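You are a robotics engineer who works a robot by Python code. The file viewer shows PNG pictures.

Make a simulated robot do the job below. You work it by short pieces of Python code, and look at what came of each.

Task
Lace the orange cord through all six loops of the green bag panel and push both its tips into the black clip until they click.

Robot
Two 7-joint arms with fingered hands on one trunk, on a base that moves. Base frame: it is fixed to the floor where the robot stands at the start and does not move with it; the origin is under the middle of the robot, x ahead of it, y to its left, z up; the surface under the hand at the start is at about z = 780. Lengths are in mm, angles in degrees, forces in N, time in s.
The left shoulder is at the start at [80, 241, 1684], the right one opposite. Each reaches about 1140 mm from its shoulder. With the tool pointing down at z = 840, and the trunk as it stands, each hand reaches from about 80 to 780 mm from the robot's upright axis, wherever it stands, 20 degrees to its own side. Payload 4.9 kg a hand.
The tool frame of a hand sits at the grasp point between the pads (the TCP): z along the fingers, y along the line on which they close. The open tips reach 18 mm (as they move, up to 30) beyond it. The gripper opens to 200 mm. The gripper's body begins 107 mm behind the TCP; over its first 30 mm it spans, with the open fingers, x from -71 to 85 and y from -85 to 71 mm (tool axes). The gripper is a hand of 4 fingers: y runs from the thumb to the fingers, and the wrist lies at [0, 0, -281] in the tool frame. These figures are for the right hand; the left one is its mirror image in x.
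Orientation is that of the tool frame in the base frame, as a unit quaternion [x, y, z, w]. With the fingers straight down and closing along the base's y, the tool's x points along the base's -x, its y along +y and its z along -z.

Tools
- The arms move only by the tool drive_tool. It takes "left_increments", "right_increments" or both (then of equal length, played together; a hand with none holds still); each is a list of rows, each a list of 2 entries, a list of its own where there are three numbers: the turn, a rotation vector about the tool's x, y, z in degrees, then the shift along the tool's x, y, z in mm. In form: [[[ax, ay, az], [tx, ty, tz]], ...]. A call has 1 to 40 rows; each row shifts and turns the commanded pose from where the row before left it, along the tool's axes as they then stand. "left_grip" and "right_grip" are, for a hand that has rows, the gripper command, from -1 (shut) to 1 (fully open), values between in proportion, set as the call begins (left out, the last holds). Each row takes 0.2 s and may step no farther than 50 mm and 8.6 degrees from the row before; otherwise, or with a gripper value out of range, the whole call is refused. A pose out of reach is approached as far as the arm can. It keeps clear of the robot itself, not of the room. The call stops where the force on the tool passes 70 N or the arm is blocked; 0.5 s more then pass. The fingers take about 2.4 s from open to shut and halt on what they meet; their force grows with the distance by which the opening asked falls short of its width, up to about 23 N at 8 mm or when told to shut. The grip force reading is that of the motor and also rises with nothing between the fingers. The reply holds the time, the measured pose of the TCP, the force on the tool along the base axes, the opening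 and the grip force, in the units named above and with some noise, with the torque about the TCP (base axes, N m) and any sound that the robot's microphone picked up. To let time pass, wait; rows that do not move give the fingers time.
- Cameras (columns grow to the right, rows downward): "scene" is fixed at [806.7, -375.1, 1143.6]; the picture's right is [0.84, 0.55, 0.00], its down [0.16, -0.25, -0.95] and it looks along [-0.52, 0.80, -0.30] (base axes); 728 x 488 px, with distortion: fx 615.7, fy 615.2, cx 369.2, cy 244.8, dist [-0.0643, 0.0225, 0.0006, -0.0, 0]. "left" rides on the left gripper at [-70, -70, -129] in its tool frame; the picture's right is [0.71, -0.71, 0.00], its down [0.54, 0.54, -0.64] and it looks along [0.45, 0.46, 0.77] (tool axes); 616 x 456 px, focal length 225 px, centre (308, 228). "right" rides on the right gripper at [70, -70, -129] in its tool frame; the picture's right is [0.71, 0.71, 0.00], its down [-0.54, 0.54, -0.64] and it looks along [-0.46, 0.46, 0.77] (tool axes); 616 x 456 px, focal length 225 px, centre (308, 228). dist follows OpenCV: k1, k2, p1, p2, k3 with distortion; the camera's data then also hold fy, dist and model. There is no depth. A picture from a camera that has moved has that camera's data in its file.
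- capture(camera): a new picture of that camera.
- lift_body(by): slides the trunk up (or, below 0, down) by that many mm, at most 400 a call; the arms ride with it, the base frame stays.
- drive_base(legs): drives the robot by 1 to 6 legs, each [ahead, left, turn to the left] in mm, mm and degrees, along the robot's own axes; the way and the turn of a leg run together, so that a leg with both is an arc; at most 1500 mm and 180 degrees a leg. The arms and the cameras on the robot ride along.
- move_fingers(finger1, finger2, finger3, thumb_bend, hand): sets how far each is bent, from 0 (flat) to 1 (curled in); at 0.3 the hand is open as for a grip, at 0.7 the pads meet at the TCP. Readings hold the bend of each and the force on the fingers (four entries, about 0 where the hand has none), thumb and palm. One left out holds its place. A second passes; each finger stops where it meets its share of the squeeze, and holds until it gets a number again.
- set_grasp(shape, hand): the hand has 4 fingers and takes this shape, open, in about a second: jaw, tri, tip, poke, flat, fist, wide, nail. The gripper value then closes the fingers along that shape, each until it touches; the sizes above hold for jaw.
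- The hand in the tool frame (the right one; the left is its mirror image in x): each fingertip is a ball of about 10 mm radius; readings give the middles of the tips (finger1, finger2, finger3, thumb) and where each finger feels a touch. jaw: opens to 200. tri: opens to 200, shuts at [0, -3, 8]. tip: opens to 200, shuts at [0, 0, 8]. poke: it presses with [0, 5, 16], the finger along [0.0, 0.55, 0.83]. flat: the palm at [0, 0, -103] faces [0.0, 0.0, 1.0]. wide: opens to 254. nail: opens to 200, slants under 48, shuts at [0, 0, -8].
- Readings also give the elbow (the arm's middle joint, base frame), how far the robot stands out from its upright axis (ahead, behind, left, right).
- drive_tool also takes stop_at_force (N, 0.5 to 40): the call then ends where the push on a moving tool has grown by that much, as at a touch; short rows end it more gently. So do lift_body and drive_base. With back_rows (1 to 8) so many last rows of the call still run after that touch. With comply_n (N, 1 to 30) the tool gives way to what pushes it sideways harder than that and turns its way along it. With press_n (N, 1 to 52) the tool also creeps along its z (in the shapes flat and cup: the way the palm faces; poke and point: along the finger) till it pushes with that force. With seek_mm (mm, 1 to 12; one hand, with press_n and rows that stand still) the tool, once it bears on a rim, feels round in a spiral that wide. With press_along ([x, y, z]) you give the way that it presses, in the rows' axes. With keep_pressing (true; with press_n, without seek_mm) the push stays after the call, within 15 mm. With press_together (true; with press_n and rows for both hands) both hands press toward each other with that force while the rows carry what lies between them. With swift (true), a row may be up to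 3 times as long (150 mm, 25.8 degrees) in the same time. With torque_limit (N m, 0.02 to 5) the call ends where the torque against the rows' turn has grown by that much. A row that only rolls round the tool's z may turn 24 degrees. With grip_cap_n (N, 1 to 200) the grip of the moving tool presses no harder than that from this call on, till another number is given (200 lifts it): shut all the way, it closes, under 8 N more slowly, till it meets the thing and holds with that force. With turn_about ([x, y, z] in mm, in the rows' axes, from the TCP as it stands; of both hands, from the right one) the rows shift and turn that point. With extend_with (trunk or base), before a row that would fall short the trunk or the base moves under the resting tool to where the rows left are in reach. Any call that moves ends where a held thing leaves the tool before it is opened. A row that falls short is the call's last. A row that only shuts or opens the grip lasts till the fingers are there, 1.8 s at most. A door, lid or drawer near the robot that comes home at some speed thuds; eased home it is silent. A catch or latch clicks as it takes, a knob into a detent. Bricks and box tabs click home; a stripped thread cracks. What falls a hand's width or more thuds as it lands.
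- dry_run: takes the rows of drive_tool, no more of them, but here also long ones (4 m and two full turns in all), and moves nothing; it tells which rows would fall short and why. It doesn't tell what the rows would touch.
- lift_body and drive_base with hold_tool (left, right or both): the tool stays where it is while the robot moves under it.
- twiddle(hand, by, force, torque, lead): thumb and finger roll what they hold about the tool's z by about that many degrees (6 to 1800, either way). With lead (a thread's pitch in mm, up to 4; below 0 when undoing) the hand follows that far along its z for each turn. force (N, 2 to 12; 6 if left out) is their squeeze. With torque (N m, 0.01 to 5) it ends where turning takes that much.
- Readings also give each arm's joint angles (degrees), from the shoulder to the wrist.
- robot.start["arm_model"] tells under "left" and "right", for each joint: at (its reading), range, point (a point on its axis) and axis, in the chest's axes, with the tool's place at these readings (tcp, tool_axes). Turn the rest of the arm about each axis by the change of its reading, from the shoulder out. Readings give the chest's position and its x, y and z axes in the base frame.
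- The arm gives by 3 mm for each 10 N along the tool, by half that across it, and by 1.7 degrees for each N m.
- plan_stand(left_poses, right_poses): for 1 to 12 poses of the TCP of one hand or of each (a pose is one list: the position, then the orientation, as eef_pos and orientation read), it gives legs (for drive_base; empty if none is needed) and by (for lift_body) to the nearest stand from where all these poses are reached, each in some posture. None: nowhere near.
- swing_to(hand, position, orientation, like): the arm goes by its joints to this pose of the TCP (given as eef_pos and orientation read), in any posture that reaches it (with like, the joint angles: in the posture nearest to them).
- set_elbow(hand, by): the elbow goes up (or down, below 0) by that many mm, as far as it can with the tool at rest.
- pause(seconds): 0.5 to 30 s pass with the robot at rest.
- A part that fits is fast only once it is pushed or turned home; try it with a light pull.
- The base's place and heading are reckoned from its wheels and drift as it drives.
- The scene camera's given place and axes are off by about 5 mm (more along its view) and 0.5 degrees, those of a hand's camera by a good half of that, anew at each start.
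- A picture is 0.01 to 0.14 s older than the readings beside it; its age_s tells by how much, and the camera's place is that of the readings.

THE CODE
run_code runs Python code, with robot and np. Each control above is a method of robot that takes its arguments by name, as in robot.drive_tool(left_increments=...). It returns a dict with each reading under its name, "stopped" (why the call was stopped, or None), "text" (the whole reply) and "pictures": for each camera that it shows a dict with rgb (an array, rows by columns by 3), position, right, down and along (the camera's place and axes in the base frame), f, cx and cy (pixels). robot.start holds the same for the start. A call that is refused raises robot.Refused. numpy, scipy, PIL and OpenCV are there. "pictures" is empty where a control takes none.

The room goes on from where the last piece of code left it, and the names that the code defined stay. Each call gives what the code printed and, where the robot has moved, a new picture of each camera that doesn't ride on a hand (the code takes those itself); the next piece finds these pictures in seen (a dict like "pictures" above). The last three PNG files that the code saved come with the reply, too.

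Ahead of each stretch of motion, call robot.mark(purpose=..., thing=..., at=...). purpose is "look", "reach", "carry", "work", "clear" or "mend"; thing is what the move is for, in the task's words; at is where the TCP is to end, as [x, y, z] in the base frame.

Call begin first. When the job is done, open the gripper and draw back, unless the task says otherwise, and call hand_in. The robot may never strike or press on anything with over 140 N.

Request:
begin()

```text
The code runs in /workdir/runs/start0.
time_s: 0.0
left_eef_pos: [472.9, 485.7, 1085.3]
left_orientation: [0.0, 1.0, -0.002, -0.001]
left_force: [-0.7, 0.6, 0.0]
left_wrist_torque: [-0.01, -0.01, -0.02]
left_width: 199.9
left_grip_force: 0.1
left_shape: jaw
left_bend: [0.3, 0.3, 0.3, 0.3]
left_finger forces: [0.0, 0.1, 0.1, 0.0, 0.1, 0.0]
left_fingertips: [[-109.4, 0.2, 7.5], [0.0, 110.0, 8.4], [110.6, -0.3, 7.9], [-0.3, -110.3, 7.5]]
left_joint angles: [30.3, 2.9, 2.0, 110.8, -0.1, -113.6, 57.8]
left_elbow: [135.0, 271.8, 1240.0]
right_eef_pos: [586.6, 36.4, 1066.5]
right_orientation: [0.0, 1.0, 0.0, 0.0]
right_force: [-0.6, -0.2, 0.9]
right_wrist_torque: [-0.02, 0.02, 0.02]
right_width: 200.0
right_grip_force: 0.1
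right_shape: jaw
right_bend: [0.3, 0.3, 0.3, 0.3]
right_finger forces: [0.1, 0.0, 0.1, 0.0, 0.1, 0.0]
right_fingertips: [[109.5, 0.4, 8.4], [-0.1, 108.6, 8.3], [-108.6, 1.3, 7.4], [-0.4, -110.1, 7.6]]
right_joint angles: [-42.2, 17.1, 17.0, 90.7, -5.2, -106.9, -65.6]
right_elbow: [212.9, -136.7, 1266.3]
trunk travel left (down, up): [-702.0, 138.0]
robot x, y, heading: [-1.8, -5.0, 0.1]
stands out: [706.0, 300.0, 608.0, 349.0]
chest position: [5.3, 3.7, 1684.6]
chest axes: [[1.0, 0.0, -0.0031], [0.0, 1.0, -0.0015], [0.0031, 0.0015, 1.0]]
at 0 s; pictures: scene
```

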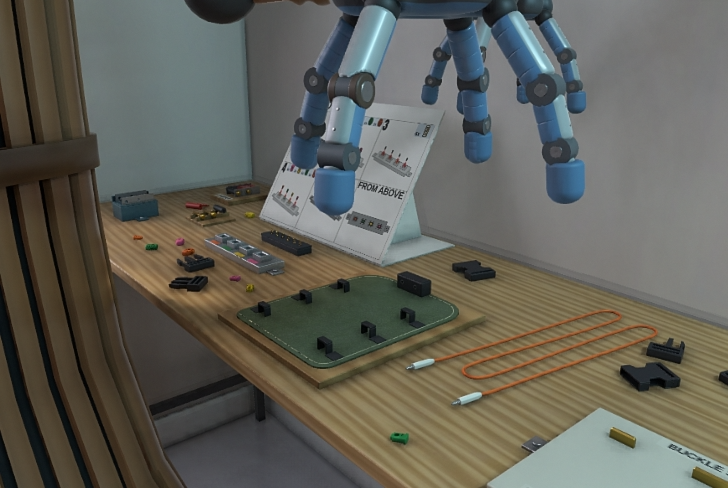

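```python
from PIL import Image
import cv2, json
print(robot.start.keys())
P={}
for c in ['scene','left','right']:
    r=robot.capture(camera=c)
    p=r['pictures'][c]; P[c]=p
    print(c,{k:v for k,v in p.items() if k!='rgb'})
    im=Image.fromarray(p['rgb']); im.resize((im.width*2,im.height*2),Image.LANCZOS).save(f'{c}0.png')
print(robot.start['arm_model'])
```

```text
dict_keys(['stopped', 'text', 'time_s', 'left_eef_pos', 'left_orientation', 'left_force', 'left_wrist_torque', 'left_width', 'left_grip_force', 'left_shape', 'left_bend', 'left_finger forces', 'left_fingertips', 'left_joint angles', 'left_elbow', 'right_eef_pos', 'right_orientation', 'right_force', 'right_wrist_torque', 'right_width', 'right_grip_force', 'right_shape', 'right_bend', 'right_finger forces', 'right_fingertips', 'right_joint angles', 'right_elbow', 'trunk travel left (down, up)', 'robot x, y, heading', 'stands out', 'chest position', 'chest axes', 'pictures', 'arm_model'])
scene {'position': array([ 806.7, -375.1, 1143.6]), 'right': array([0.8377, 0.5462, 0.    ]), 'down': array([ 0.1643, -0.2519, -0.9537]), 'along': array([-0.5209,  0.7989, -0.3007]), 'f': 615.7, 'cx': 369.2, 'cy': 244.8, 'fy': 615.2, 'dist': array([-0.0643,  0.0225,  0.0006, -0.    ,  0.    ]), 'model': 'radial', 'age_s': 0.12}
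left {'position': array([ 542.2,  418.2, 1213.3]), 'right': array([-0.707 , -0.7072,  0.0022]), 'down': array([-0.5406,  0.5425,  0.643 ]), 'along': array([-0.4559,  0.4534, -0.7659]), 'f': 224.7, 'cx': 308.0, 'cy': 228.0, 'age_s': 0.128}
right {'position': array([ 516.6,  -32.6, 1196.6]), 'right': array([-7.069e-01,  7.073e-01, -4.000e-04]), 'down': array([0.5431, 0.5431, 0.6405]), 'along': array([ 0.4533,  0.4525, -0.768 ]), 'f': 224.7, 'cx': 308.0, 'cy': 228.0, 'age_s': 0.118}
{'left': {'at': [30.26, 2.93, 1.96, 110.77, -0.07, -113.58, 57.75], 'range': [[-107.0, 107.0], [-66.0, 124.0], [-147.0, 147.0], [2.0, 147.0], [-164.0, 164.0], [-115.0, 115.0], [-172.0, 172.0]], 'point': [[74.5, 238.2, 111.0], [74.8, 238.4, 0.7], [81.1, 242.0, -133.2], [130.9, 272.6, -443.5], [247.2, 346.0, -427.9], [464.2, 483.0, -314.2], [464.6, 483.2, -384.2]], 'axis': [[-0.0031, -0.0015, 1.0], [0.504, -0.8637, 0.0002], [-0.0472, -0.0272, 0.9985], [0.5332, -0.846, 0.0021], [-0.7731, -0.4882, -0.4049], [0.5336, -0.8458, 0.001], [-0.0051, -0.002, 1.0]], 'slides': [False, False, False, False, False, False, False], 'tcp': [465.7, 483.6, -594.9], 'tool_axes': [[-1.0, 0.0, -0.0051], [0.0, 1.0, 0.002], [0.0051, 0.002, -1.0]]}, 'right': {'at': [-42.17, 17.07, 16.97, 90.68, -5.16, -106.87, -65.6], 'range': [[-107.0, 107.0], [-66.0, 124.0], [-147.0, 147.0], [2.0, 147.0], [-164.0, 164.0], [-115.0, 115.0], [-172.0, 172.0]], 'point': [[74.5, -243.7, 110.3], [74.8, -243.5, 0.0], [104.4, -216.9, -128.1], [209.5, -138.3, -415.3], [334.0, -77.7, -415.7], [578.2, 33.1, -332.8], [578.6, 33.2, -402.8]], 'axis': [[0.0031, 0.0015, -1.0], [0.6714, -0.7411, 0.0009], [0.2204, 0.1985, -0.955], [0.4357, -0.896, -0.0857], [0.87, 0.3948, 0.2953], [0.4132, -0.9107, 0.0002], [0.005, 0.002, -1.0]], 'slides': [False, False, False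, False, False, False, False], 'tcp': [579.6, 33.7, -613.5], 'tool_axes': [[-1.0, -0.0001, -0.005], [-0.0001, 1.0, 0.002], [0.005, 0.002, -1.0]]}}
at 0 s; pictures: scene0.png, left0.png, right0.png
```

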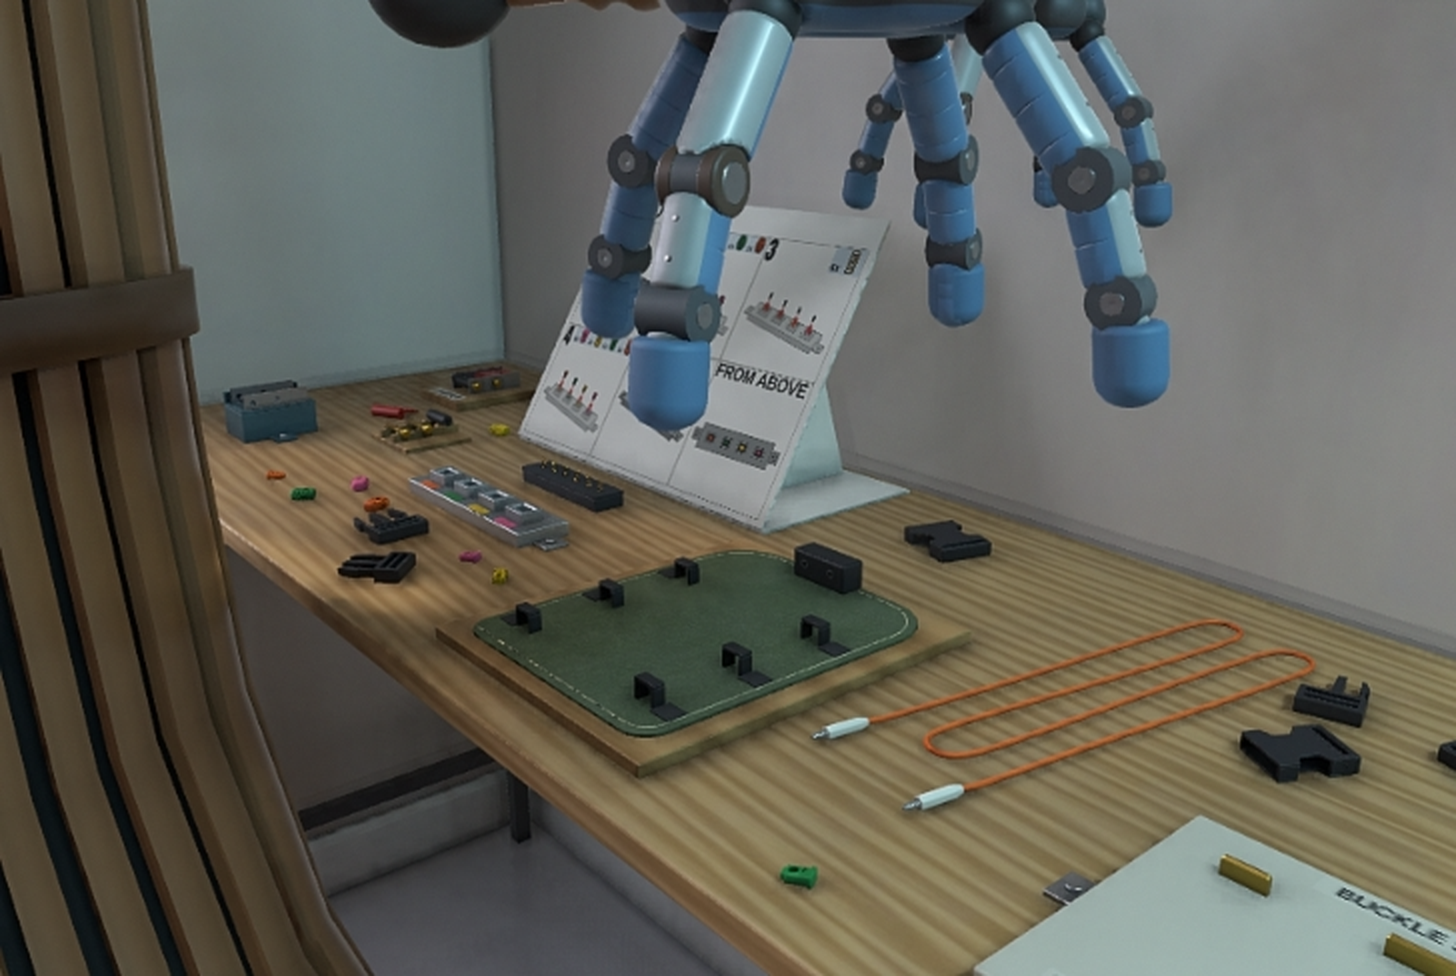

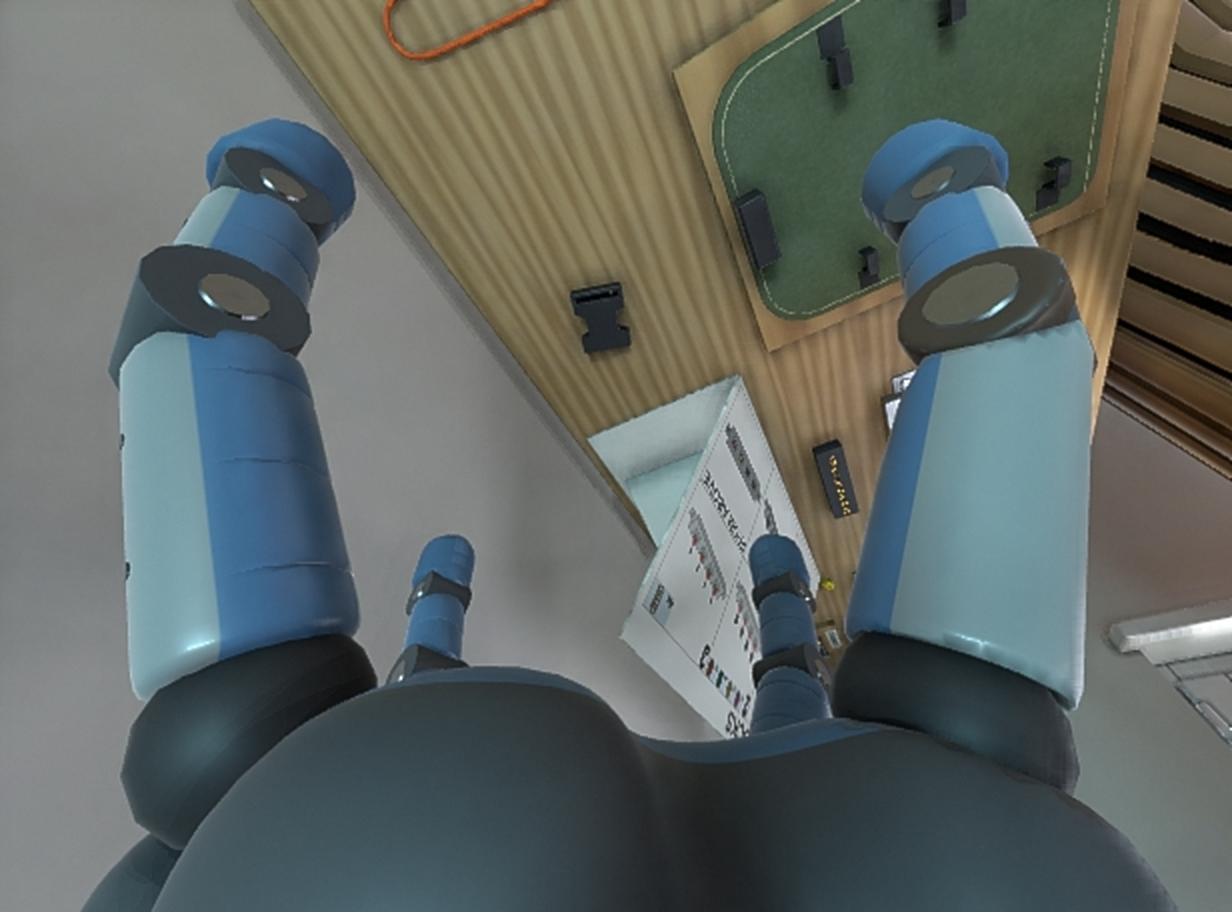

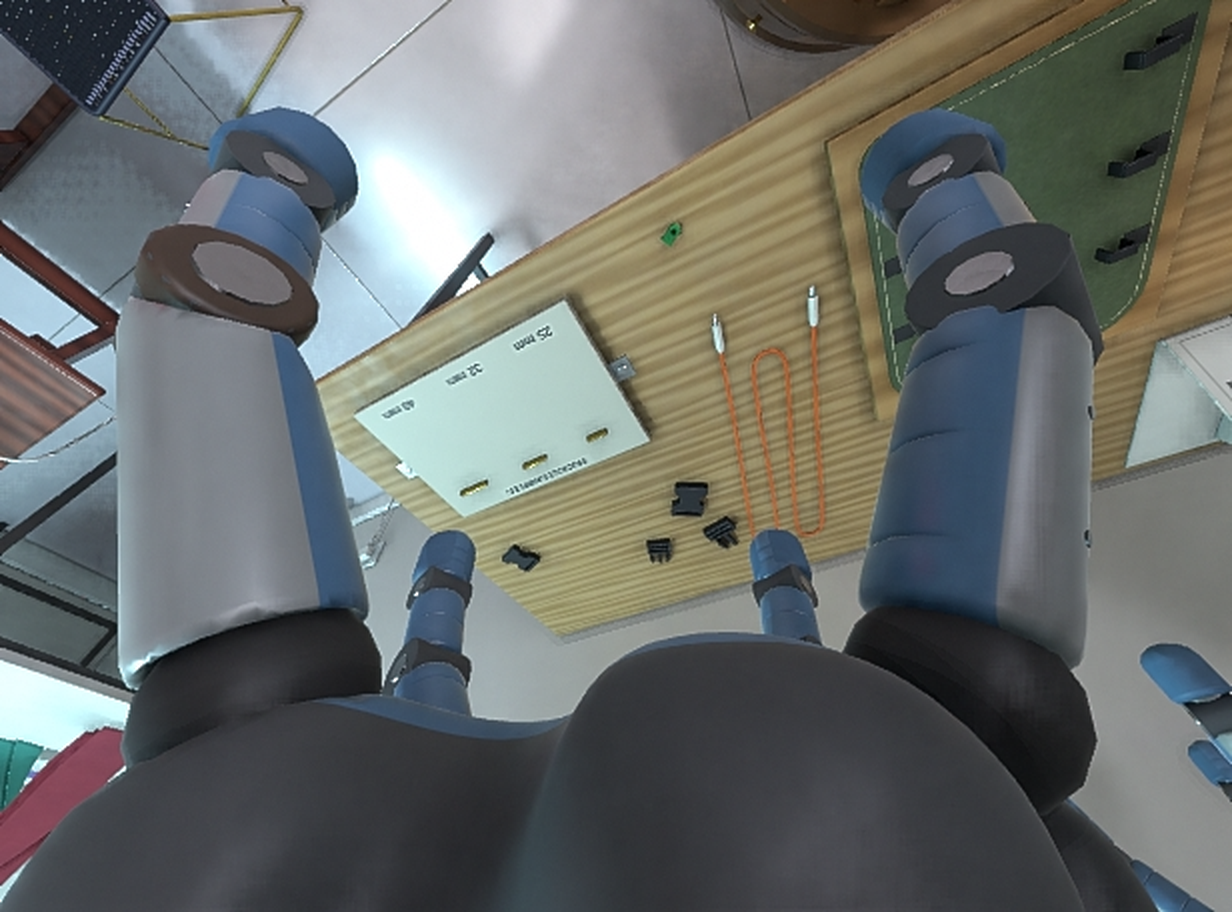

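```python
def cap(c,n=8):
    ims=[];
    for i in range(n):
        p=robot.capture(camera=c)['pictures'][c]; ims.append(p['rgb'].astype(np.float32))
    p=dict(p); p['rgb']=np.mean(ims,0); return p
def crop(p,box,s,fn,gamma=1.0,grid=0):
    x0,y0,x1,y1=box
    a=np.asarray(p['rgb'],np.float32)
    a=255*(np.clip(a,0,255)/255)**gamma
    M=np.array([[s,0,-x0*s+(s-1)/2],[0,s,-y0*s+(s-1)/2]],np.float32)
    b=cv2.warpAffine(a,M,(int((x1-x0)*s),int((y1-y0)*s)),flags=cv2.INTER_CUBIC)
    b=np.clip(b,0,255).astype(np.uint8).copy()
    if grid:
        for x in range((x0//grid+1)*grid,x1,grid):
            X=int((x-x0)*s+(s-1)/2); cv2.line(b,(X,0),(X,8),(255,255,0),1); cv2.putText(b,str(x),(X-12,22),0,0.4,(255,255,0),1)
        for y in range((y0//grid+1)*grid,y1,grid):
            Y=int((y-y0)*s+(s-1)/2); cv2.line(b,(0,Y),(8,Y),(255,255,0),1); cv2.putText(b,str(y),(10,Y+4),0,0.4,(255,255,0),1)
    if fn: Image.fromarray(b).save(fn)
    return b
S0=cap('scene',12); L0=cap('left'); R0=cap('right')
crop(S0,(210,255,500,400),5,'a.png',0.65,20)
crop(S0,(390,300,500,420),9,'b.png',0.8,10)
crop(S0,(380,260,450,345),12,'c.png',0.5,10)
```

```text
at 0 s; pictures: a.png, b.png, c.png
```

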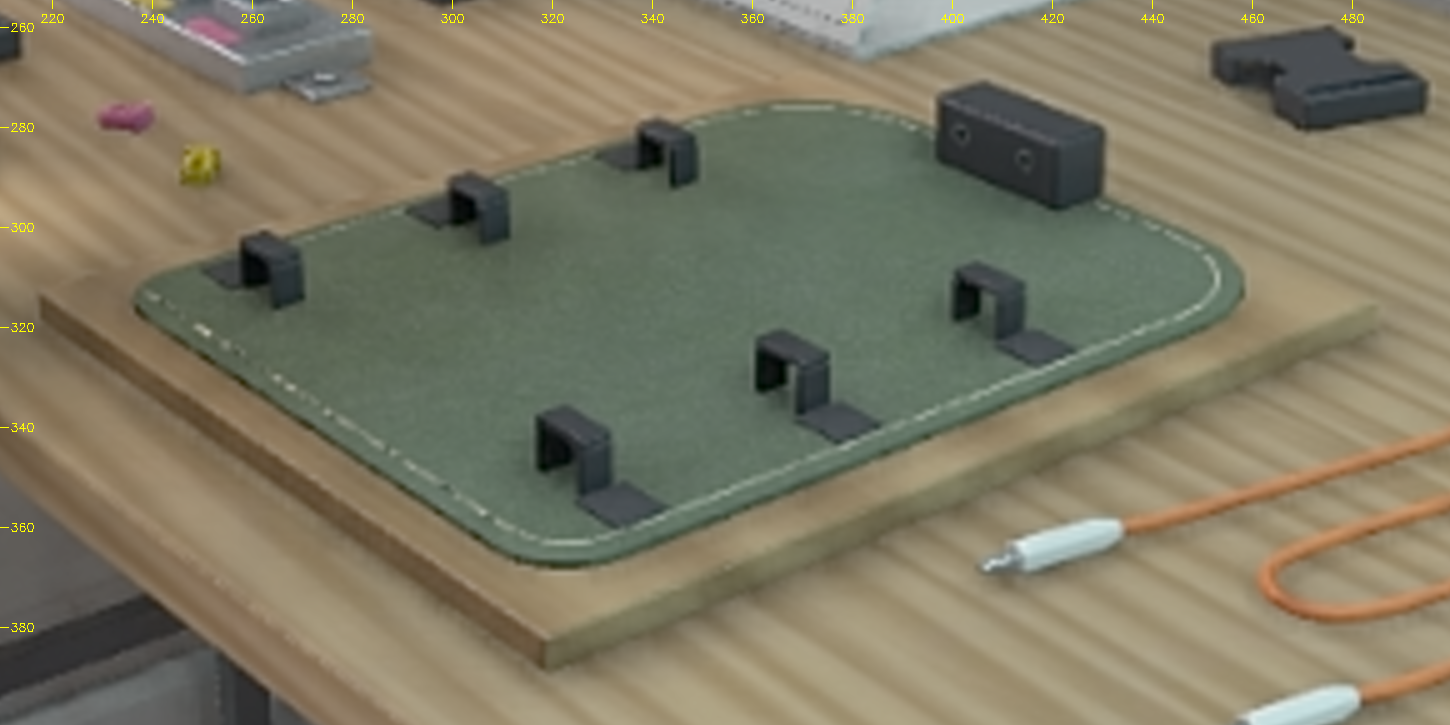

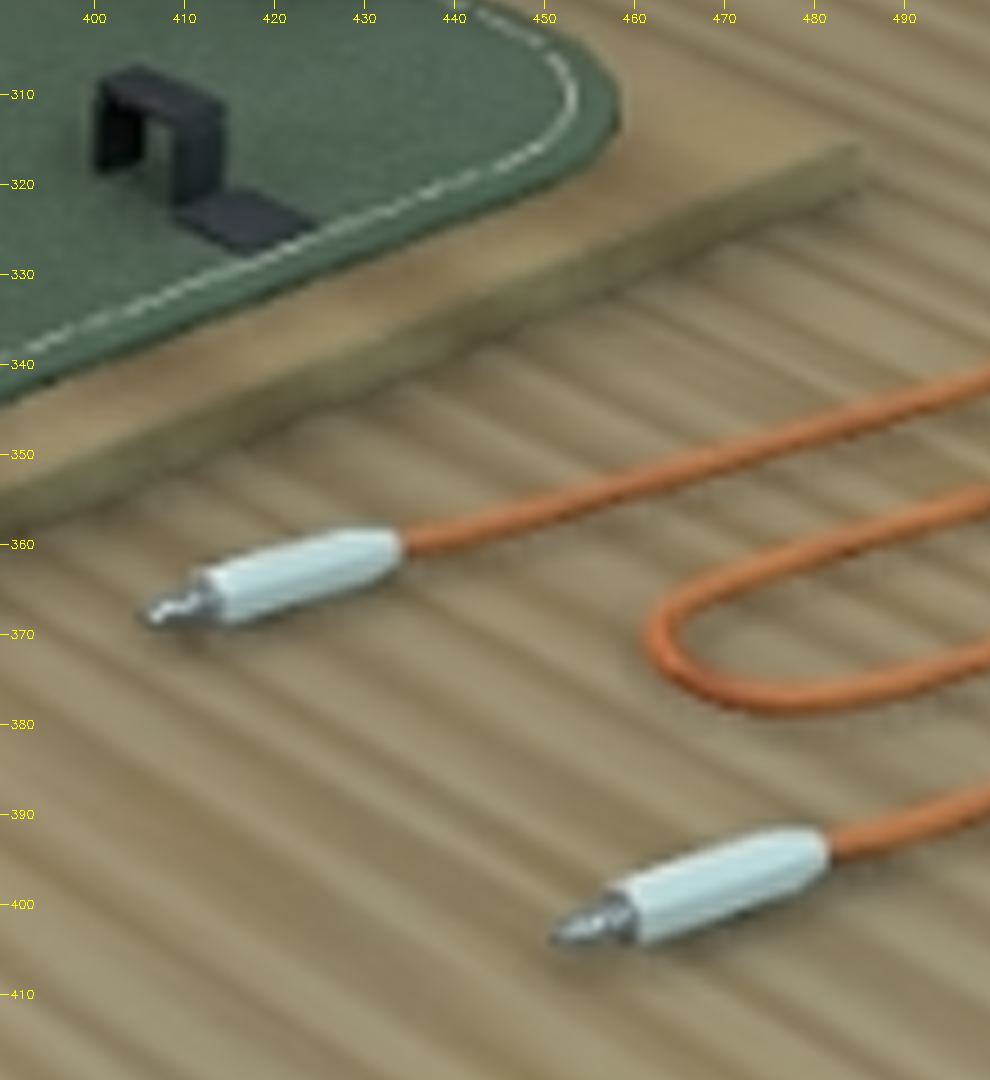

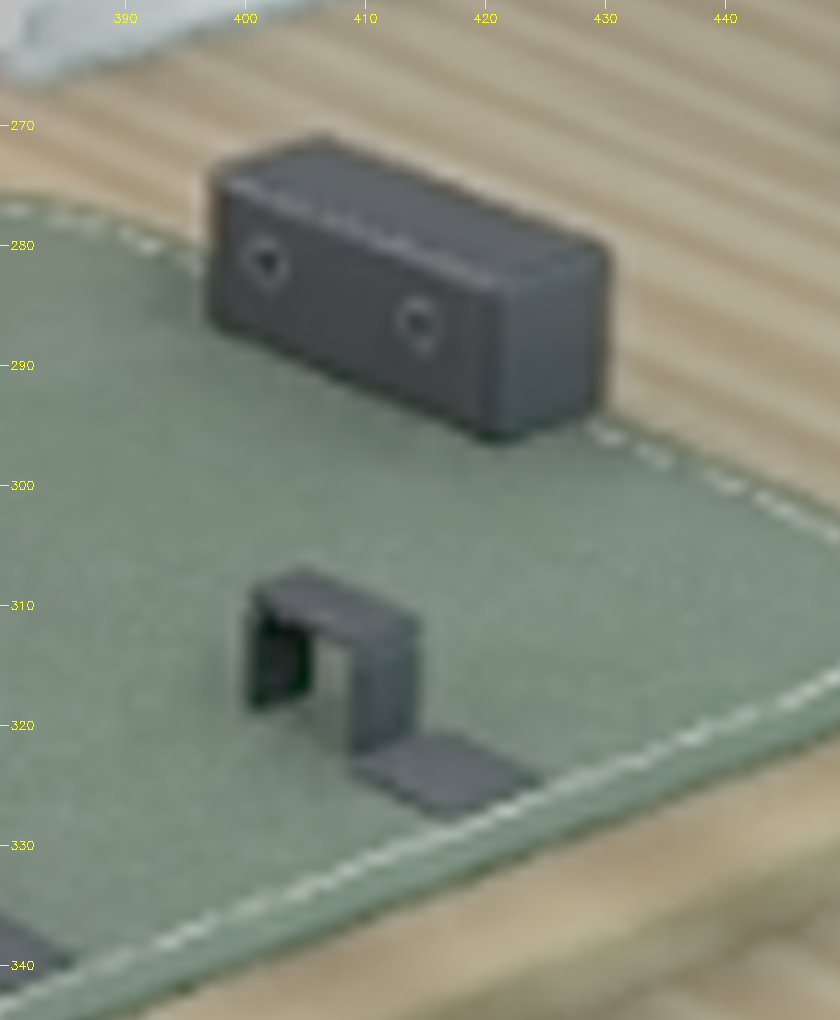

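```python
crop(L0,(320,0,590,190),5,'a.png',0.65,20)
crop(R0,(330,0,616,290),4,'b.png',0.7,20)
crop(S0,(440,290,728,440),5,'c.png',0.8,20)
```

```text
at 0 s; pictures: a.png, b.png, c.png
```

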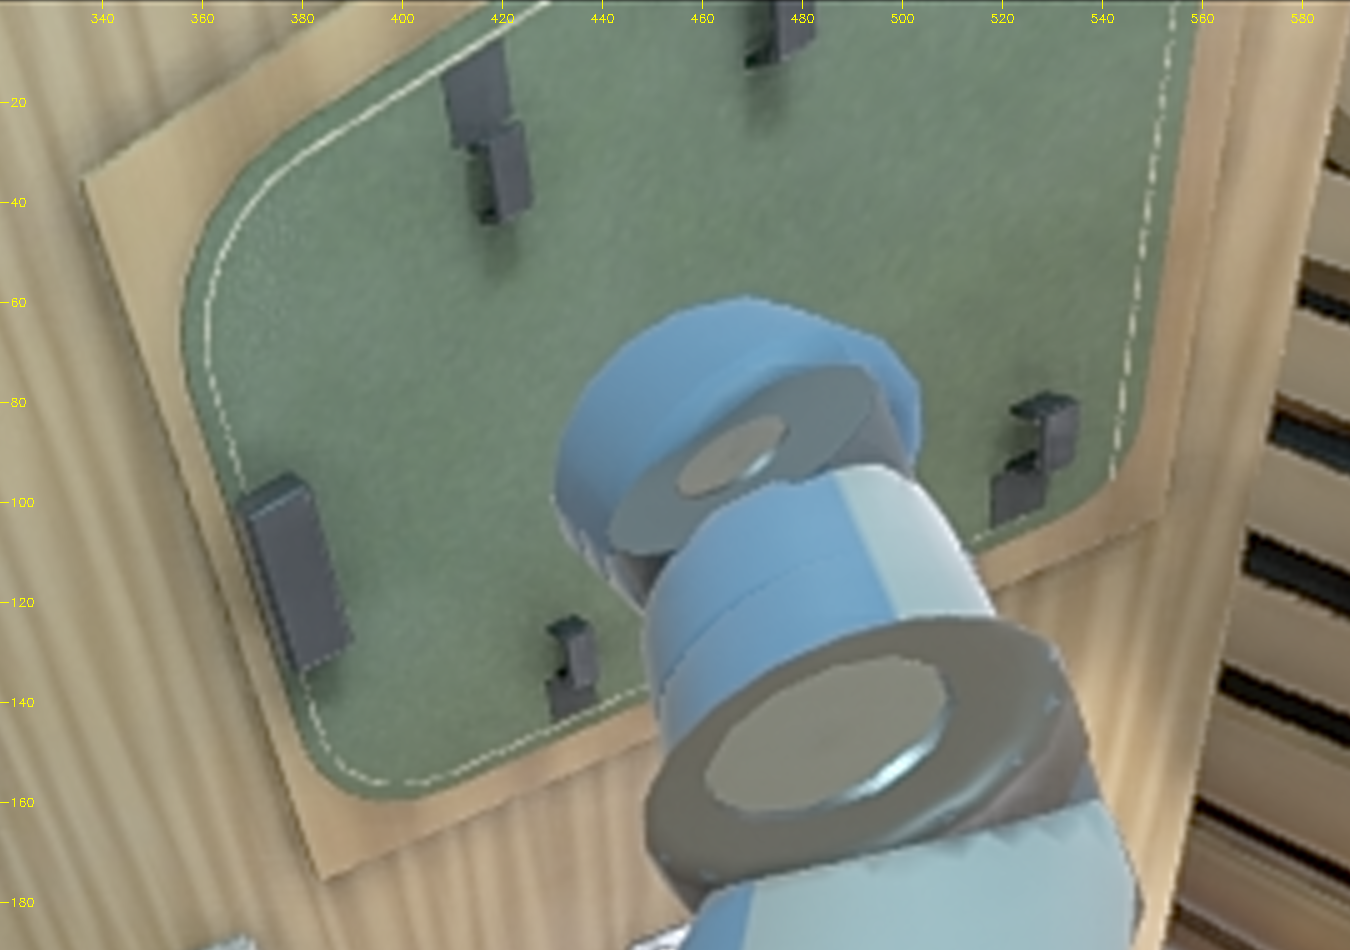

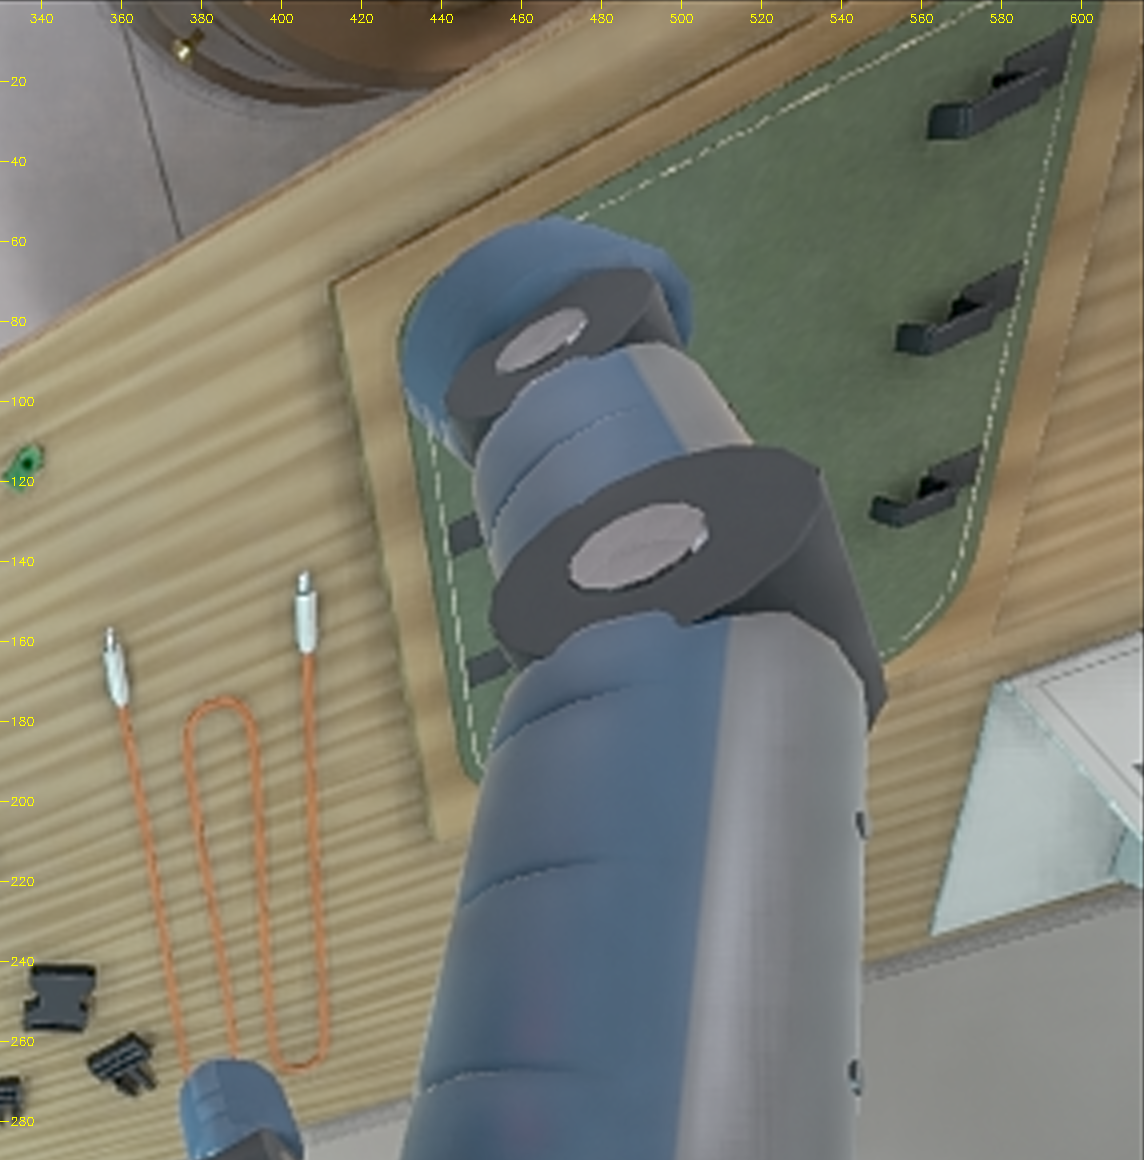

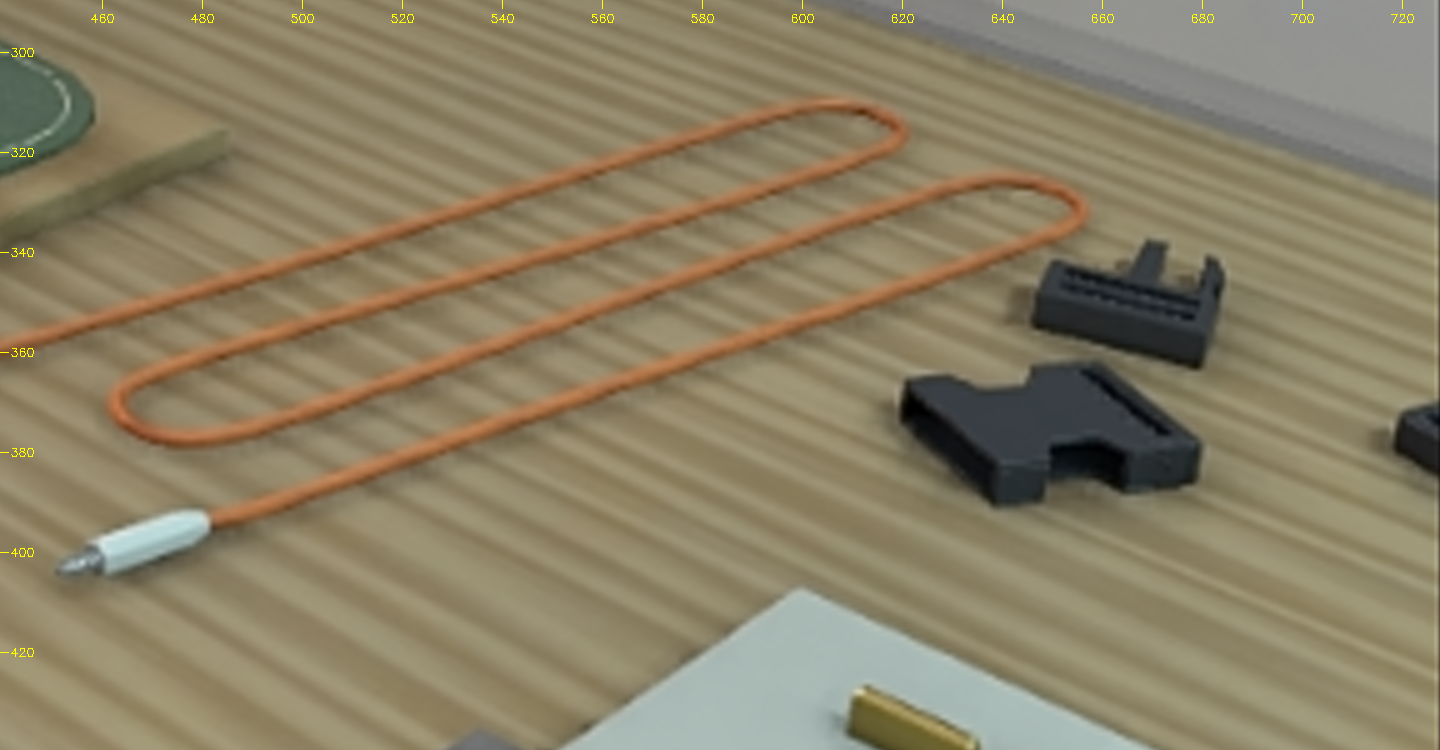

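```python
np.set_printoptions(precision=1,suppress=True,linewidth=160)
from scipy.spatial.transform import Rotation as Rot
def ray(p,uv):
    x=(uv[0]-p['cx'])/p['f']; y=(uv[1]-p['cy'])/p.get('fy',p['f'])
    if 'dist' in p:
        K=np.array([[p['f'],0,p['cx']],[0,p['fy'],p['cy']],[0,0,1]])
        x,y=cv2.undistortPoints(np.array([[uv]],float),K,np.array(p['dist']))[0,0]
    d=p['along']+x*p['right']+y*p['down']; return np.array(p['position'],float),d/np.linalg.norm(d)
def onz(p,uv,z):
    o,d=ray(p,uv); return o+d*(z-o[2])/d[2]
def proj(p,X):
    X=np.asarray(X,float); v=X-p['position']; z=v@p['along']; x=v@p['right']/z; y=v@p['down']/z
    if 'dist' in p:
        k1,k2,p1,p2,k3=p['dist']; r2=x*x+y*y; f=1+k1*r2+k2*r2*r2+k3*r2**3
        x,y=x*f+2*p1*x*y+p2*(r2+2*x*x), y*f+p1*(r2+2*y*y)+2*p2*x*y
    return np.stack([p['cx']+p['f']*x,p['cy']+p.get('fy',p['f'])*y],-1)
def tri(obs):
    A=np.zeros((3,3));b=np.zeros(3)
    for p,uv in obs:
        o,d=ray(p,uv); M=np.eye(3)-np.outer(d,d); A+=M;b+=M@o
    X=np.linalg.solve(A,b); return X,[np.round(proj(p,X)-uv,1) for p,uv in obs]
print('c near-right',tri([(S0,(319,382.5)),(R0,(412.5,71))]))
print('c far-right',tri([(S0,(485,316)),(R0,(438.5,209.5)),(L0,(336,35))]))
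print('c near-left',tri([(S0,(217.5,314)),(L0,(552.5,102.5))]))
print('far-left',onz(L0,(384.5,175.5),790))
print('tipA pt',tri([(S0,(405.3,368)),(R0,(405.8,142.5))]))
print('tipA sl',tri([(S0,(412.8,366)),(R0,(406,147.5))]))
print('tipA rear',tri([(S0,(434,360.3)),(R0,(406.5,163))]))
print('tipB pt',tri([(S0,(450.7,403.7)),(R0,(357.3,156.5))]))
print('tipB rear',tri([(S0,(481.5,394)),(R0,(360.5,176.5))]))
print('L1 top',tri([(S0,(263.8,304.3)),(R0,(582,27)),(L0,(531.5,87))]))
print('L2 top',tri([(S0,(305.5,292.3)),(R0,(569,82.5))]))
print('L3 top',tri([(S0,(343,281.2)),(R0,(561,126.5)),(L0,(436,131))]))
print('R3 top',tri([(S0,(407.5,310.3)),(L0,(422,33.5))]))
print('clip top',tri([(S0,(413.5,277)),(L0,(379.5,115.5))]))
```

```text
c near-right (array([431.4, 100.2, 793.3]), [array([ 0.8, -0.1]), array([ 0.2, -0.7])])
c far-right (array([513.5, 382.5, 784.4]), [array([3.4, 2.2]), array([1.7, 0.5]), array([ 2.8, -0. ])])
c near-left (array([187.7, 180.8, 785.2]), [array([1. , 0.9]), array([1.2, 0.5])])
far-left [278.5 457.9 790. ]
tipA pt (array([490.9, 189.6, 788.5]), [array([ 1.2, -0.4]), array([ 0.2, -0.9])])
tipA sl (array([495.6, 198.4, 788.3]), [array([ 0.8, -0.3]), array([ 0.1, -0.6])])
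tipA rear (array([509.8, 225.9, 787.8]), [array([ 1. , -0.4]), array([ 0.2, -0.7])])
tipB pt (array([568.7, 149.9, 787.3]), [array([ 0.8, -0.3]), array([ 0.1, -0.5])])
tipB rear (array([588.6, 187. , 787. ]), [array([ 1.3, -0.6]), array([ 0.1, -0.8])])
L1 top (array([253.1, 209.9, 804.5]), [array([2.1, 1.4]), array([ 2. , -1.5]), array([1.5, 0.2])])
L2 top (array([281.7, 265.7, 812.4]), [array([ 1.3, -0.1]), array([ 1. , -1.5])])
L3 top (array([294.3, 343.7, 803.2]), [array([2.3, 2.3]), array([ 3. , -0.2]), array([ 1.7, -0.2])])
R3 top (array([431.9, 301. , 805.6]), [array([2.4, 0.9]), array([2.2, 1.3])])
clip top (array([386.5, 400.7, 813. ]), [array([2.8, 1.1]), array([2.4, 1.4])])
at 0 s; pictures: none, as the robot has not moved
```

```python
import time
from scipy.optimize import least_squares
def adj(p,d):
    q=dict(p); R=Rot.from_rotvec(np.radians(d[3:6])).as_matrix()
    q['position']=np.array(p['position'])+d[:3]
    for k in('right','down','along'): q[k]=R@p[k]
    return q
cams={'S':S0,'R':R0,'L':L0}
obs={'cNR':{'S':(319,382.5),'R':(412.5,71)},'cFR':{'S':(485,316),'R':(438.5,209.5),'L':(336,35)},'cNL':{'S':(217.5,314),'L':(552.5,102.5)},
'Apt':{'S':(405.3,368),'R':(405.8,142.5)},'Asl':{'S':(412.8,366),'R':(406,147.5)},'Are':{'S':(434,360.3),'R':(406.5,163)},
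'Bpt':{'S':(450.7,403.7),'R':(357.3,156.5)},'Bre':{'S':(481.5,394),'R':(360.5,176.5)},
'L1':{'S':(263.8,304.3),'R':(582,27),'L':(531.5,87)},'L2':{'S':(305.5,292.3),'R':(569,82.5)},'L3':{'S':(343,281.2),'R':(561,126.5),'L':(436,131)},
'R3':{'S':(407.5,310.3),'L':(422,33.5)},'clip':{'S':(413.5,277),'L':(379.5,115.5)},'green':{'S':(400,437.5),'R':(336,116.5)}}
names=list(obs); X0=np.array([tri([(cams[c],uv) for c,uv in obs[n].items()])[0] for n in names])
def res(x):
    cs={c:adj(cams[c],x[6*i:6*i+6]) for i,c in enumerate('SRL')}; X=x[18:].reshape(-1,3); r=[]
    for n,Xi in zip(names,X):
        for c,uv in obs[n].items(): r+=list((proj(cs[c],Xi)-uv)/0.5)
    r+=list(x[:6]/[4,4,4,.35,.35,.35])+list(x[6:12]/[2,2,2,.3,.3,.3])+list(x[12:18]/[2,2,2,.3,.3,.3])
    D=dict(zip(names,X)); r+=[(D['cNR'][2]-D['cFR'][2])/.3,(D['cNR'][2]-D['cNL'][2])/.3,(D['Are'][2]-D['Bre'][2])/.3,(D['L1'][2]-D['L3'][2])/.3,(D['R3'][2]-D['L3'][2])/.3,(D['L2'][2]-D['L3'][2])/.3]
    return np.array(r)
s=least_squares(res,np.r_[np.zeros(18),X0.ravel()]); print(s.cost); print(np.round(s.x[:18].reshape(3,6),2).tolist())
D=dict(zip(names,s.x[18:].reshape(-1,3)))
for n in names: print(n,D[n])
dS=s.x[:6]; Sa=adj(S0,dS); La=adj(L0,s.x[12:18]); Ra=adj(R0,s.x[6:12])
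zt=D['Are'][2]-4
cordpx=[(434,360.3),(520,335),(590,313),(606,310.5),(616,312),(620.5,316),(612,321),(540,343),(475,363),(462.5,370),(466,375.5),(478,377.5),(500,373),(570,348),(628,327),(641,325.5),(652,327),(656.5,331.5),(648,337.5),(560,367),(481.5,394)]
C=np.array([onz(Sa,q,zt+2) for q in cordpx]); print(C[:,:2].T, np.linalg.norm(np.diff(C,axis=0),axis=1).sum())
for n,q in dict(edge1=(110,262),edge2=(250,380),edge3=(375,487),back1=(455,243),back2=(727,325),standF=(382,266),standB=(455,245),standFL=(260,218),buckle=(474,272),buckle2=(650,380),buckle3=(665,350),yellow=(249,289),pink=(235,279),bk4=(190,286),rail=(275,272),sample=(600,408)).items(): print(n,onz(Sa,q,zt))
for n,q in dict(R1=(324.2,339.5),R2=(367.8,324)).items(): print(n,onz(Sa,q,D['R3'][2]))
print('sheet top',tri([(Sa,(446,110)),(La,(311,318))]))
```

```text
10.175653272207338
[[3.32, -2.59, 0.71, 0.12, -0.01, -0.38], [0.12, 1.6, 0.32, 0.51, -0.04, 0.11], [-0.94, -0.95, -0.49, 0.01, 0.01, -0.03]]
cNR [430.6 108.6 788. ]
cFR [515.6 384.7 788. ]
cNL [192.2 183.3 788. ]
Apt [491.2 199.7 783.2]
Asl [496.  209.  782.9]
Are [510.1 237.9 781.6]
Bpt [570.4 159.3 781.8]
Bre [590.6 196.8 781.6]
L1 [256.1 212.7 807.7]
L2 [278.2 277.8 807.7]
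L3 [297.9 345.6 807.7]
R3 [435.2 302.5 807.7]
clip [390.9 401.4 816. ]
green [554.1  77.4 780.7]
[[508.2 573.9 636.3 654.4 668.4 677.2 670.5 604.6 554.  548.4 557.4 571.4 589.4 642.4 694.2 709.  723.3 731.1 724.2 646.1 589.4]
 [241.6 368.6 495.6 518.  520.2 508.6 483.6 359.5 262.6 238.2 228.2 231.5 255.5 366.2 474.6 489.8 492.8 480.4 454.  308.6 199.3]] 1309.4648694855398
edge1 [-165.8  257.5  777.6]
edge2 [347.6  84.  777.6]
edge3 [570.6   5.4 777.6]
back1 [316.4 710.8 777.6]
back2 [814.5 562.8 777.6]
standF [266.1 512.  777.6]
standB [322.2 698.5 777.6]
standFL [-146.4  643.7  777.6]
buckle [417.9 572.5 777.6]
buckle2 [745.7 337.6 777.6]
buckle3 [749.4 430.9 777.6]
yellow [144.1 298.7 777.6]
pink [ 92.  319.8 777.6]
bk4 [ 53.1 255.2 777.6]
rail [125.9 383.4 777.6]
sample [709.3 244.1 777.6]
R1 [393.7 168.8 807.7]
R2 [414.1 235.9 807.7]
sheet top (array([ 322.9,  630.7, 1048.3]), [array([-0.7, -0.6]), array([-0.8, -0.8])])
at 0 s; pictures: none, as the robot has not moved
```

```python
Lp=np.array([D['L1'],D['L2'],D['L3']])[:,:2]; Rp=np.array([[393.7,168.8],[414.1,235.9],D['R3'][:2]])
O=np.r_[(Lp.mean(0)+Rp.mean(0))/2,0]
TH=72.7
U=np.array([np.cos(np.radians(TH)),np.sin(np.radians(TH)),0]); V=np.array([U[1],-U[0],0]); Z=np.array([0,0,1.])
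def W(v,u,z): return O+v*V+u*U+z*Z
def PF(X): X=np.asarray(X,float)-O; return np.stack([X@V,X@U,X@Z],-1)
for n in names: print(n,PF(D[n]))
def Rh(az,pitch=0):
    # tool z down, tool x at azimuth az; pitch>0 tips tool x downwards
    a=np.radians(az); x=np.array([np.cos(a),np.sin(a),0]); z=np.array([0,0,-1.]); y=np.cross(z,x)
    return Rot.from_matrix(np.c_[x,y,z])*Rot.from_rotvec([0,-np.radians(pitch),0])
def pose(p,R): return list(map(float,p))+list(map(float,R.as_quat()))
ps=[pose([507,232,785],Rh(-116.5)),pose([588,192,785],Rh(-118)),pose(W(-72,-115,795),Rh(TH)),pose(W(72,-115,795),Rh(TH)),pose(W(-72,110,795),Rh(TH)),pose(W(72,110,795),Rh(TH)),pose(W(0,115,802),Rh(TH))]
r=robot.plan_stand(right_poses=ps); print(r)
o,d=ray(Sa,(103,250)); t=-(o[:2]@d[:2])/(d[:2]@d[:2]); print('trunk silhouette',o+t*d)
o,d=ray(Sa,(180,480)); t=-(o[:2]@d[:2])/(d[:2]@d[:2]); print('trunk silhouette',o+t*d)
o,d=ray(Sa,(75,10)); t=-(o[:2]@d[:2])/(d[:2]@d[:2]); print('trunk silhouette',o+t*d)
```

```text
cNR [ 125.1 -116.7  788. ]
cFR [124.1 172.2 788. ]
cNL [-124.7 -116.3  788. ]
Apt [155.9 -11.7 783.2]
Asl [157.6  -1.4 782.9]
Are [162.6  30.4 781.6]
Bpt [243.5 -26.7 781.8]
Bre [251.6  15.1 781.6]
L1 [-72.5 -69.2 807.7]
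L2 [-70.8  -0.5 807.7]
L3 [-72.   70.1 807.7]
R3 [ 71.8  69.8 807.7]
clip [  0.1 151.  816. ]
green [ 252.3 -109.8  780.7]
{'stopped': None, 'text': 'legs: [[0.0, 0.0, 15.0]]\nby: -300.0', 'legs': [[0.0, 0.0, 15.0]], 'by': -300.0, 'pictures': {}}
trunk silhouette [ 63.8  99.7 883.9]
trunk silhouette [111.  147.7 489.5]
trunk silhouette [  65.1  101.3 1199.1]
at 0 s; pictures: scene
```

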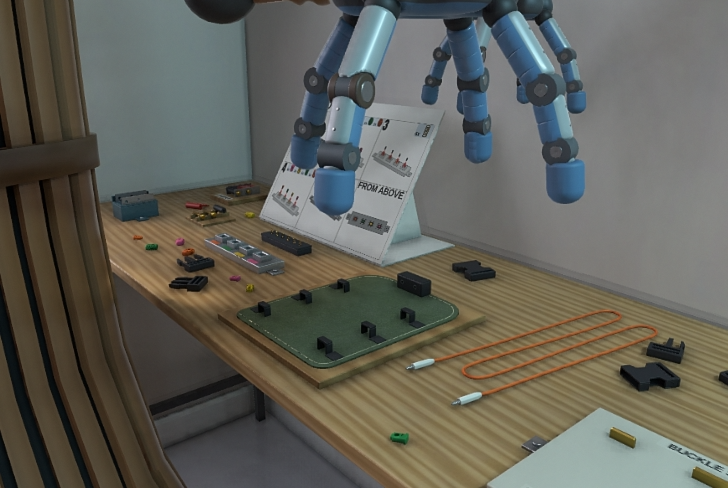

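```python
AM=robot.start['arm_model']
def fk(h,q):
    m=AM[h]; R=np.eye(3); t=np.zeros(3); pts=[]
    for i in range(7):
        a=np.array(m['axis'][i]); p=np.array(m['point'][i]); Ri=Rot.from_rotvec(a/np.linalg.norm(a)*np.radians(q[i]-m['at'][i])).as_matrix()
        pts.append(R@p+t)
        t=R@(p-Ri@p)+t; R=R@Ri
    return R@np.array(m['tcp'])+t, R@np.array(m['tool_axes']).T, np.array(pts)
def ik(h,p,R,q0):
    lo,hi=np.array(AM[h]['range']).T
    def f(q):
        t,Rm,_=fk(h,q); return np.r_[t-p,300*Rot.from_matrix(Rm@R.as_matrix().T).as_rotvec(),0.3*((q-(lo+hi)/2)/(hi-lo)*2)**3,0.002*(q-q0)]
    s=least_squares(f,np.clip(q0,lo+1,hi-1),bounds=(lo,hi)); return s.x,np.linalg.norm(s.fun[:6])
for turn in (25,40,55):
  for by in (-150,-250):
    print(turn,by); q=np.array(AM['right']['at']); q[6]=-130
    B=Rot.from_euler('z',turn,degrees=True)
    for k,pp in enumerate(ps):
        if k==2: q[6]+=170
        p=B.inv().apply(np.array(pp[:3]))-np.array([7,8,1684.6+by]); R=B.inv()*Rot.from_quat(pp[3:])
        q,e=ik('right',p,R,q); print('  ',k,q,round(e,1),'elbow',B.apply(fk('right',q)[2][3])+[0,0,1684+by])
```

```text
25 -150
   0 [ -39.5    9.8   16.2   81.3   -2.7  -90.8 -105. ] 0.0 elbow [ 231.6  -89.  1100.4]
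   1 [ -28.2   13.5   14.7   76.4   -3.4  -89.6 -113.1] 0.0 elbow [ 265.8  -79.4 1109. ]
   2 [-34.6 -13.8 -15.  106.8  -3.5 -93.7  91.3] 0.0 elbow [ 128.2 -240.7 1089.9]
   3 [-26.6 -11.4  -3.5 105.3  -0.7 -94.   72.3] 0.0 elbow [ 139.8 -224.2 1087.4]
   4 [-43.6  16.4 -10.7  73.6   3.1 -89.9  96.2] 0.0 elbow [ 224.8  -31.1 1117.1]
   5 [-32.4  17.5  -6.8  71.8   2.1 -89.4  81.2] 0.0 elbow [ 261.2  -38.9 1120.5]
   6 [-37.4  17.   -9.6  73.7   2.8 -90.7  88.8] 0.0 elbow [ 244.2  -34.6 1118.8]
25 -250
   0 [ -40.4   10.3   16.8   94.5   -3.1 -104.5 -105.4] 0.0 elbow [ 232.   -84.9 1001.5]
   1 [ -30.    13.8   16.2   89.9   -4.  -103.4 -113.7] 0.0 elbow [ 264.4  -75.5 1009.7]
   2 [ -36.   -12.5  -14.9  119.7   -3.3 -107.8   91.9] 0.0 elbow [ 134.3 -233.2  988.6]
   3 [ -27.   -10.2   -3.4  118.1   -0.6 -108.1   72.4] 0.0 elbow [ 145.8 -216.9  986.5]
   4 [ -42.6   16.7  -11.4   87.1    3.4 -103.6   96.6] 0.0 elbow [ 228.   -29.9 1018. ]
   5 [ -30.5   17.7   -8.8   85.5    2.8 -103.2   81.8] 0.0 elbow [ 265.5  -39.9 1021.1]
   6 [ -34.2   17.6  -13.2   87.     4.1 -104.3   90. ] 0.0 elbow [ 252.4  -34.2 1020.5]
40 -150
   0 [ -33.8    1.    23.4   91.5   -0.4  -92.6 -103.1] 0.0 elbow [ 242.9  -97.9 1087.7]
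   1 [ -24.4    5.    26.2   87.3   -2.3  -92.  -113.7] 0.0 elbow [ 263.8  -76.3 1092. ]
   2 [-25.4 -21.2 -12.8 112.5  -4.6 -92.   94.6] 0.0 elbow [ 154.4 -246.4 1102.1]
   3 [-19.4 -19.8   1.8 112.    0.6 -92.5  75. ] 0.0 elbow [ 158.4 -234.5 1098.8]
   4 [-34.    8.2  -6.4  84.3   1.  -92.6  97.6] 0.0 elbow [ 238.9  -35.2 1097.6]
   5 [-24.1   8.6   0.6  83.7  -0.1 -92.5  80.8] 0.0 elbow [ 261.9  -40.4 1098.4]
   6 [-29.7   8.3  -2.1  85.    0.3 -93.5  89.1] 0.0 elbow [ 249.8  -37.3 1097.9]
40 -250
   0 [ -33.8    1.9   23.6  104.5   -0.8 -106.4 -103.5] 0.0 elbow [245.  -91.2 988.5]
   1 [ -24.6    5.8   26.2  100.3   -2.8 -105.7 -114.2] 0.0 elbow [266.2 -70.6 993.2]
   2 [ -22.6  -20.7  -16.1  125.8   -5.8 -106.    93.4] 0.0 elbow [ 148.5 -239.1 1001.2]
   3 [ -14.4  -18.9   -1.7  125.3   -0.6 -106.6   73.2] 0.0 elbow [ 151.9 -222.3  997.2]
   4 [ -30.7    9.1  -10.    97.1    1.7 -106.3   98.3] 0.0 elbow [244.5 -29.7 999.3]
   5 [ -20.6    9.4   -3.3   96.6    0.6 -106.2   81.4] 0.0 elbow [ 268.2  -36.6 1000. ]
   6 [ -26.2    9.4   -6.    97.6    1.  -107.1   89.8] 0.0 elbow [ 256.3  -31.2 1000. ]
55 -150
   0 [ -28.    -8.4   30.1   99.9    4.1  -92.8 -100.2] 0.0 elbow [ 259.6 -108.7 1086.3]
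   1 [ -24.3   -3.8   40.1   95.6    2.3  -92.9 -112.6] 0.0 elbow [ 269.2  -79.8 1085.7]
   2 [-18.3 -29.1  -8.8 117.7  -4.3 -89.1  98.4] 0.0 elbow [ 184.4 -249.2 1122.7]
   3 [-14.3 -28.7   8.5 117.5   4.  -89.3  79.1] 0.0 elbow [ 185.2 -246.2 1121.4]
   4 [-24.3  -0.1  -1.9  94.   -0.  -94.1  98.5] 0.0 elbow [ 248.8  -36.6 1086.9]
   5 [-15.2   0.1   7.1  93.8  -0.1 -94.1  80.3] 0.0 elbow [ 261.7  -39.2 1087. ]
   6 [-19.6  -0.1   2.5  95.   -0.  -95.1  89.4] 0.0 elbow [ 255.1  -38.2 1086.9]
55 -250
   0 [ -28.4   -7.3   31.8  112.8    3.9 -106.7 -100.6] 0.0 elbow [ 261.7 -101.5  985.9]
   1 [ -23.8   -2.6   40.8  108.5    1.6 -106.7 -113.5] 0.0 elbow [271.3 -71.1 985.9]
   2 [ -15.1  -29.3  -11.9  131.5   -5.9 -102.8   96.4] 0.0 elbow [ 172.  -246.6 1023.6]
   3 [ -13.2  -28.4    8.9  131.3    4.3 -103.2   78.6] 0.0 elbow [ 182.8 -243.8 1020.7]
   4 [ -24.5    1.1   -1.7  106.6    0.  -107.9   98.5] 0.0 elbow [250.5 -27.6 987.9]
   5 [ -15.1    1.3    7.2  106.4   -0.2 -107.8   80.2] 0.0 elbow [264.8 -30.6 988. ]
   6 [ -20.     1.3    2.9  107.4   -0.1 -108.8   89.3] 0.0 elbow [257.9 -27.8 988. ]
at 0 s; pictures: none, as the robot has not moved
```

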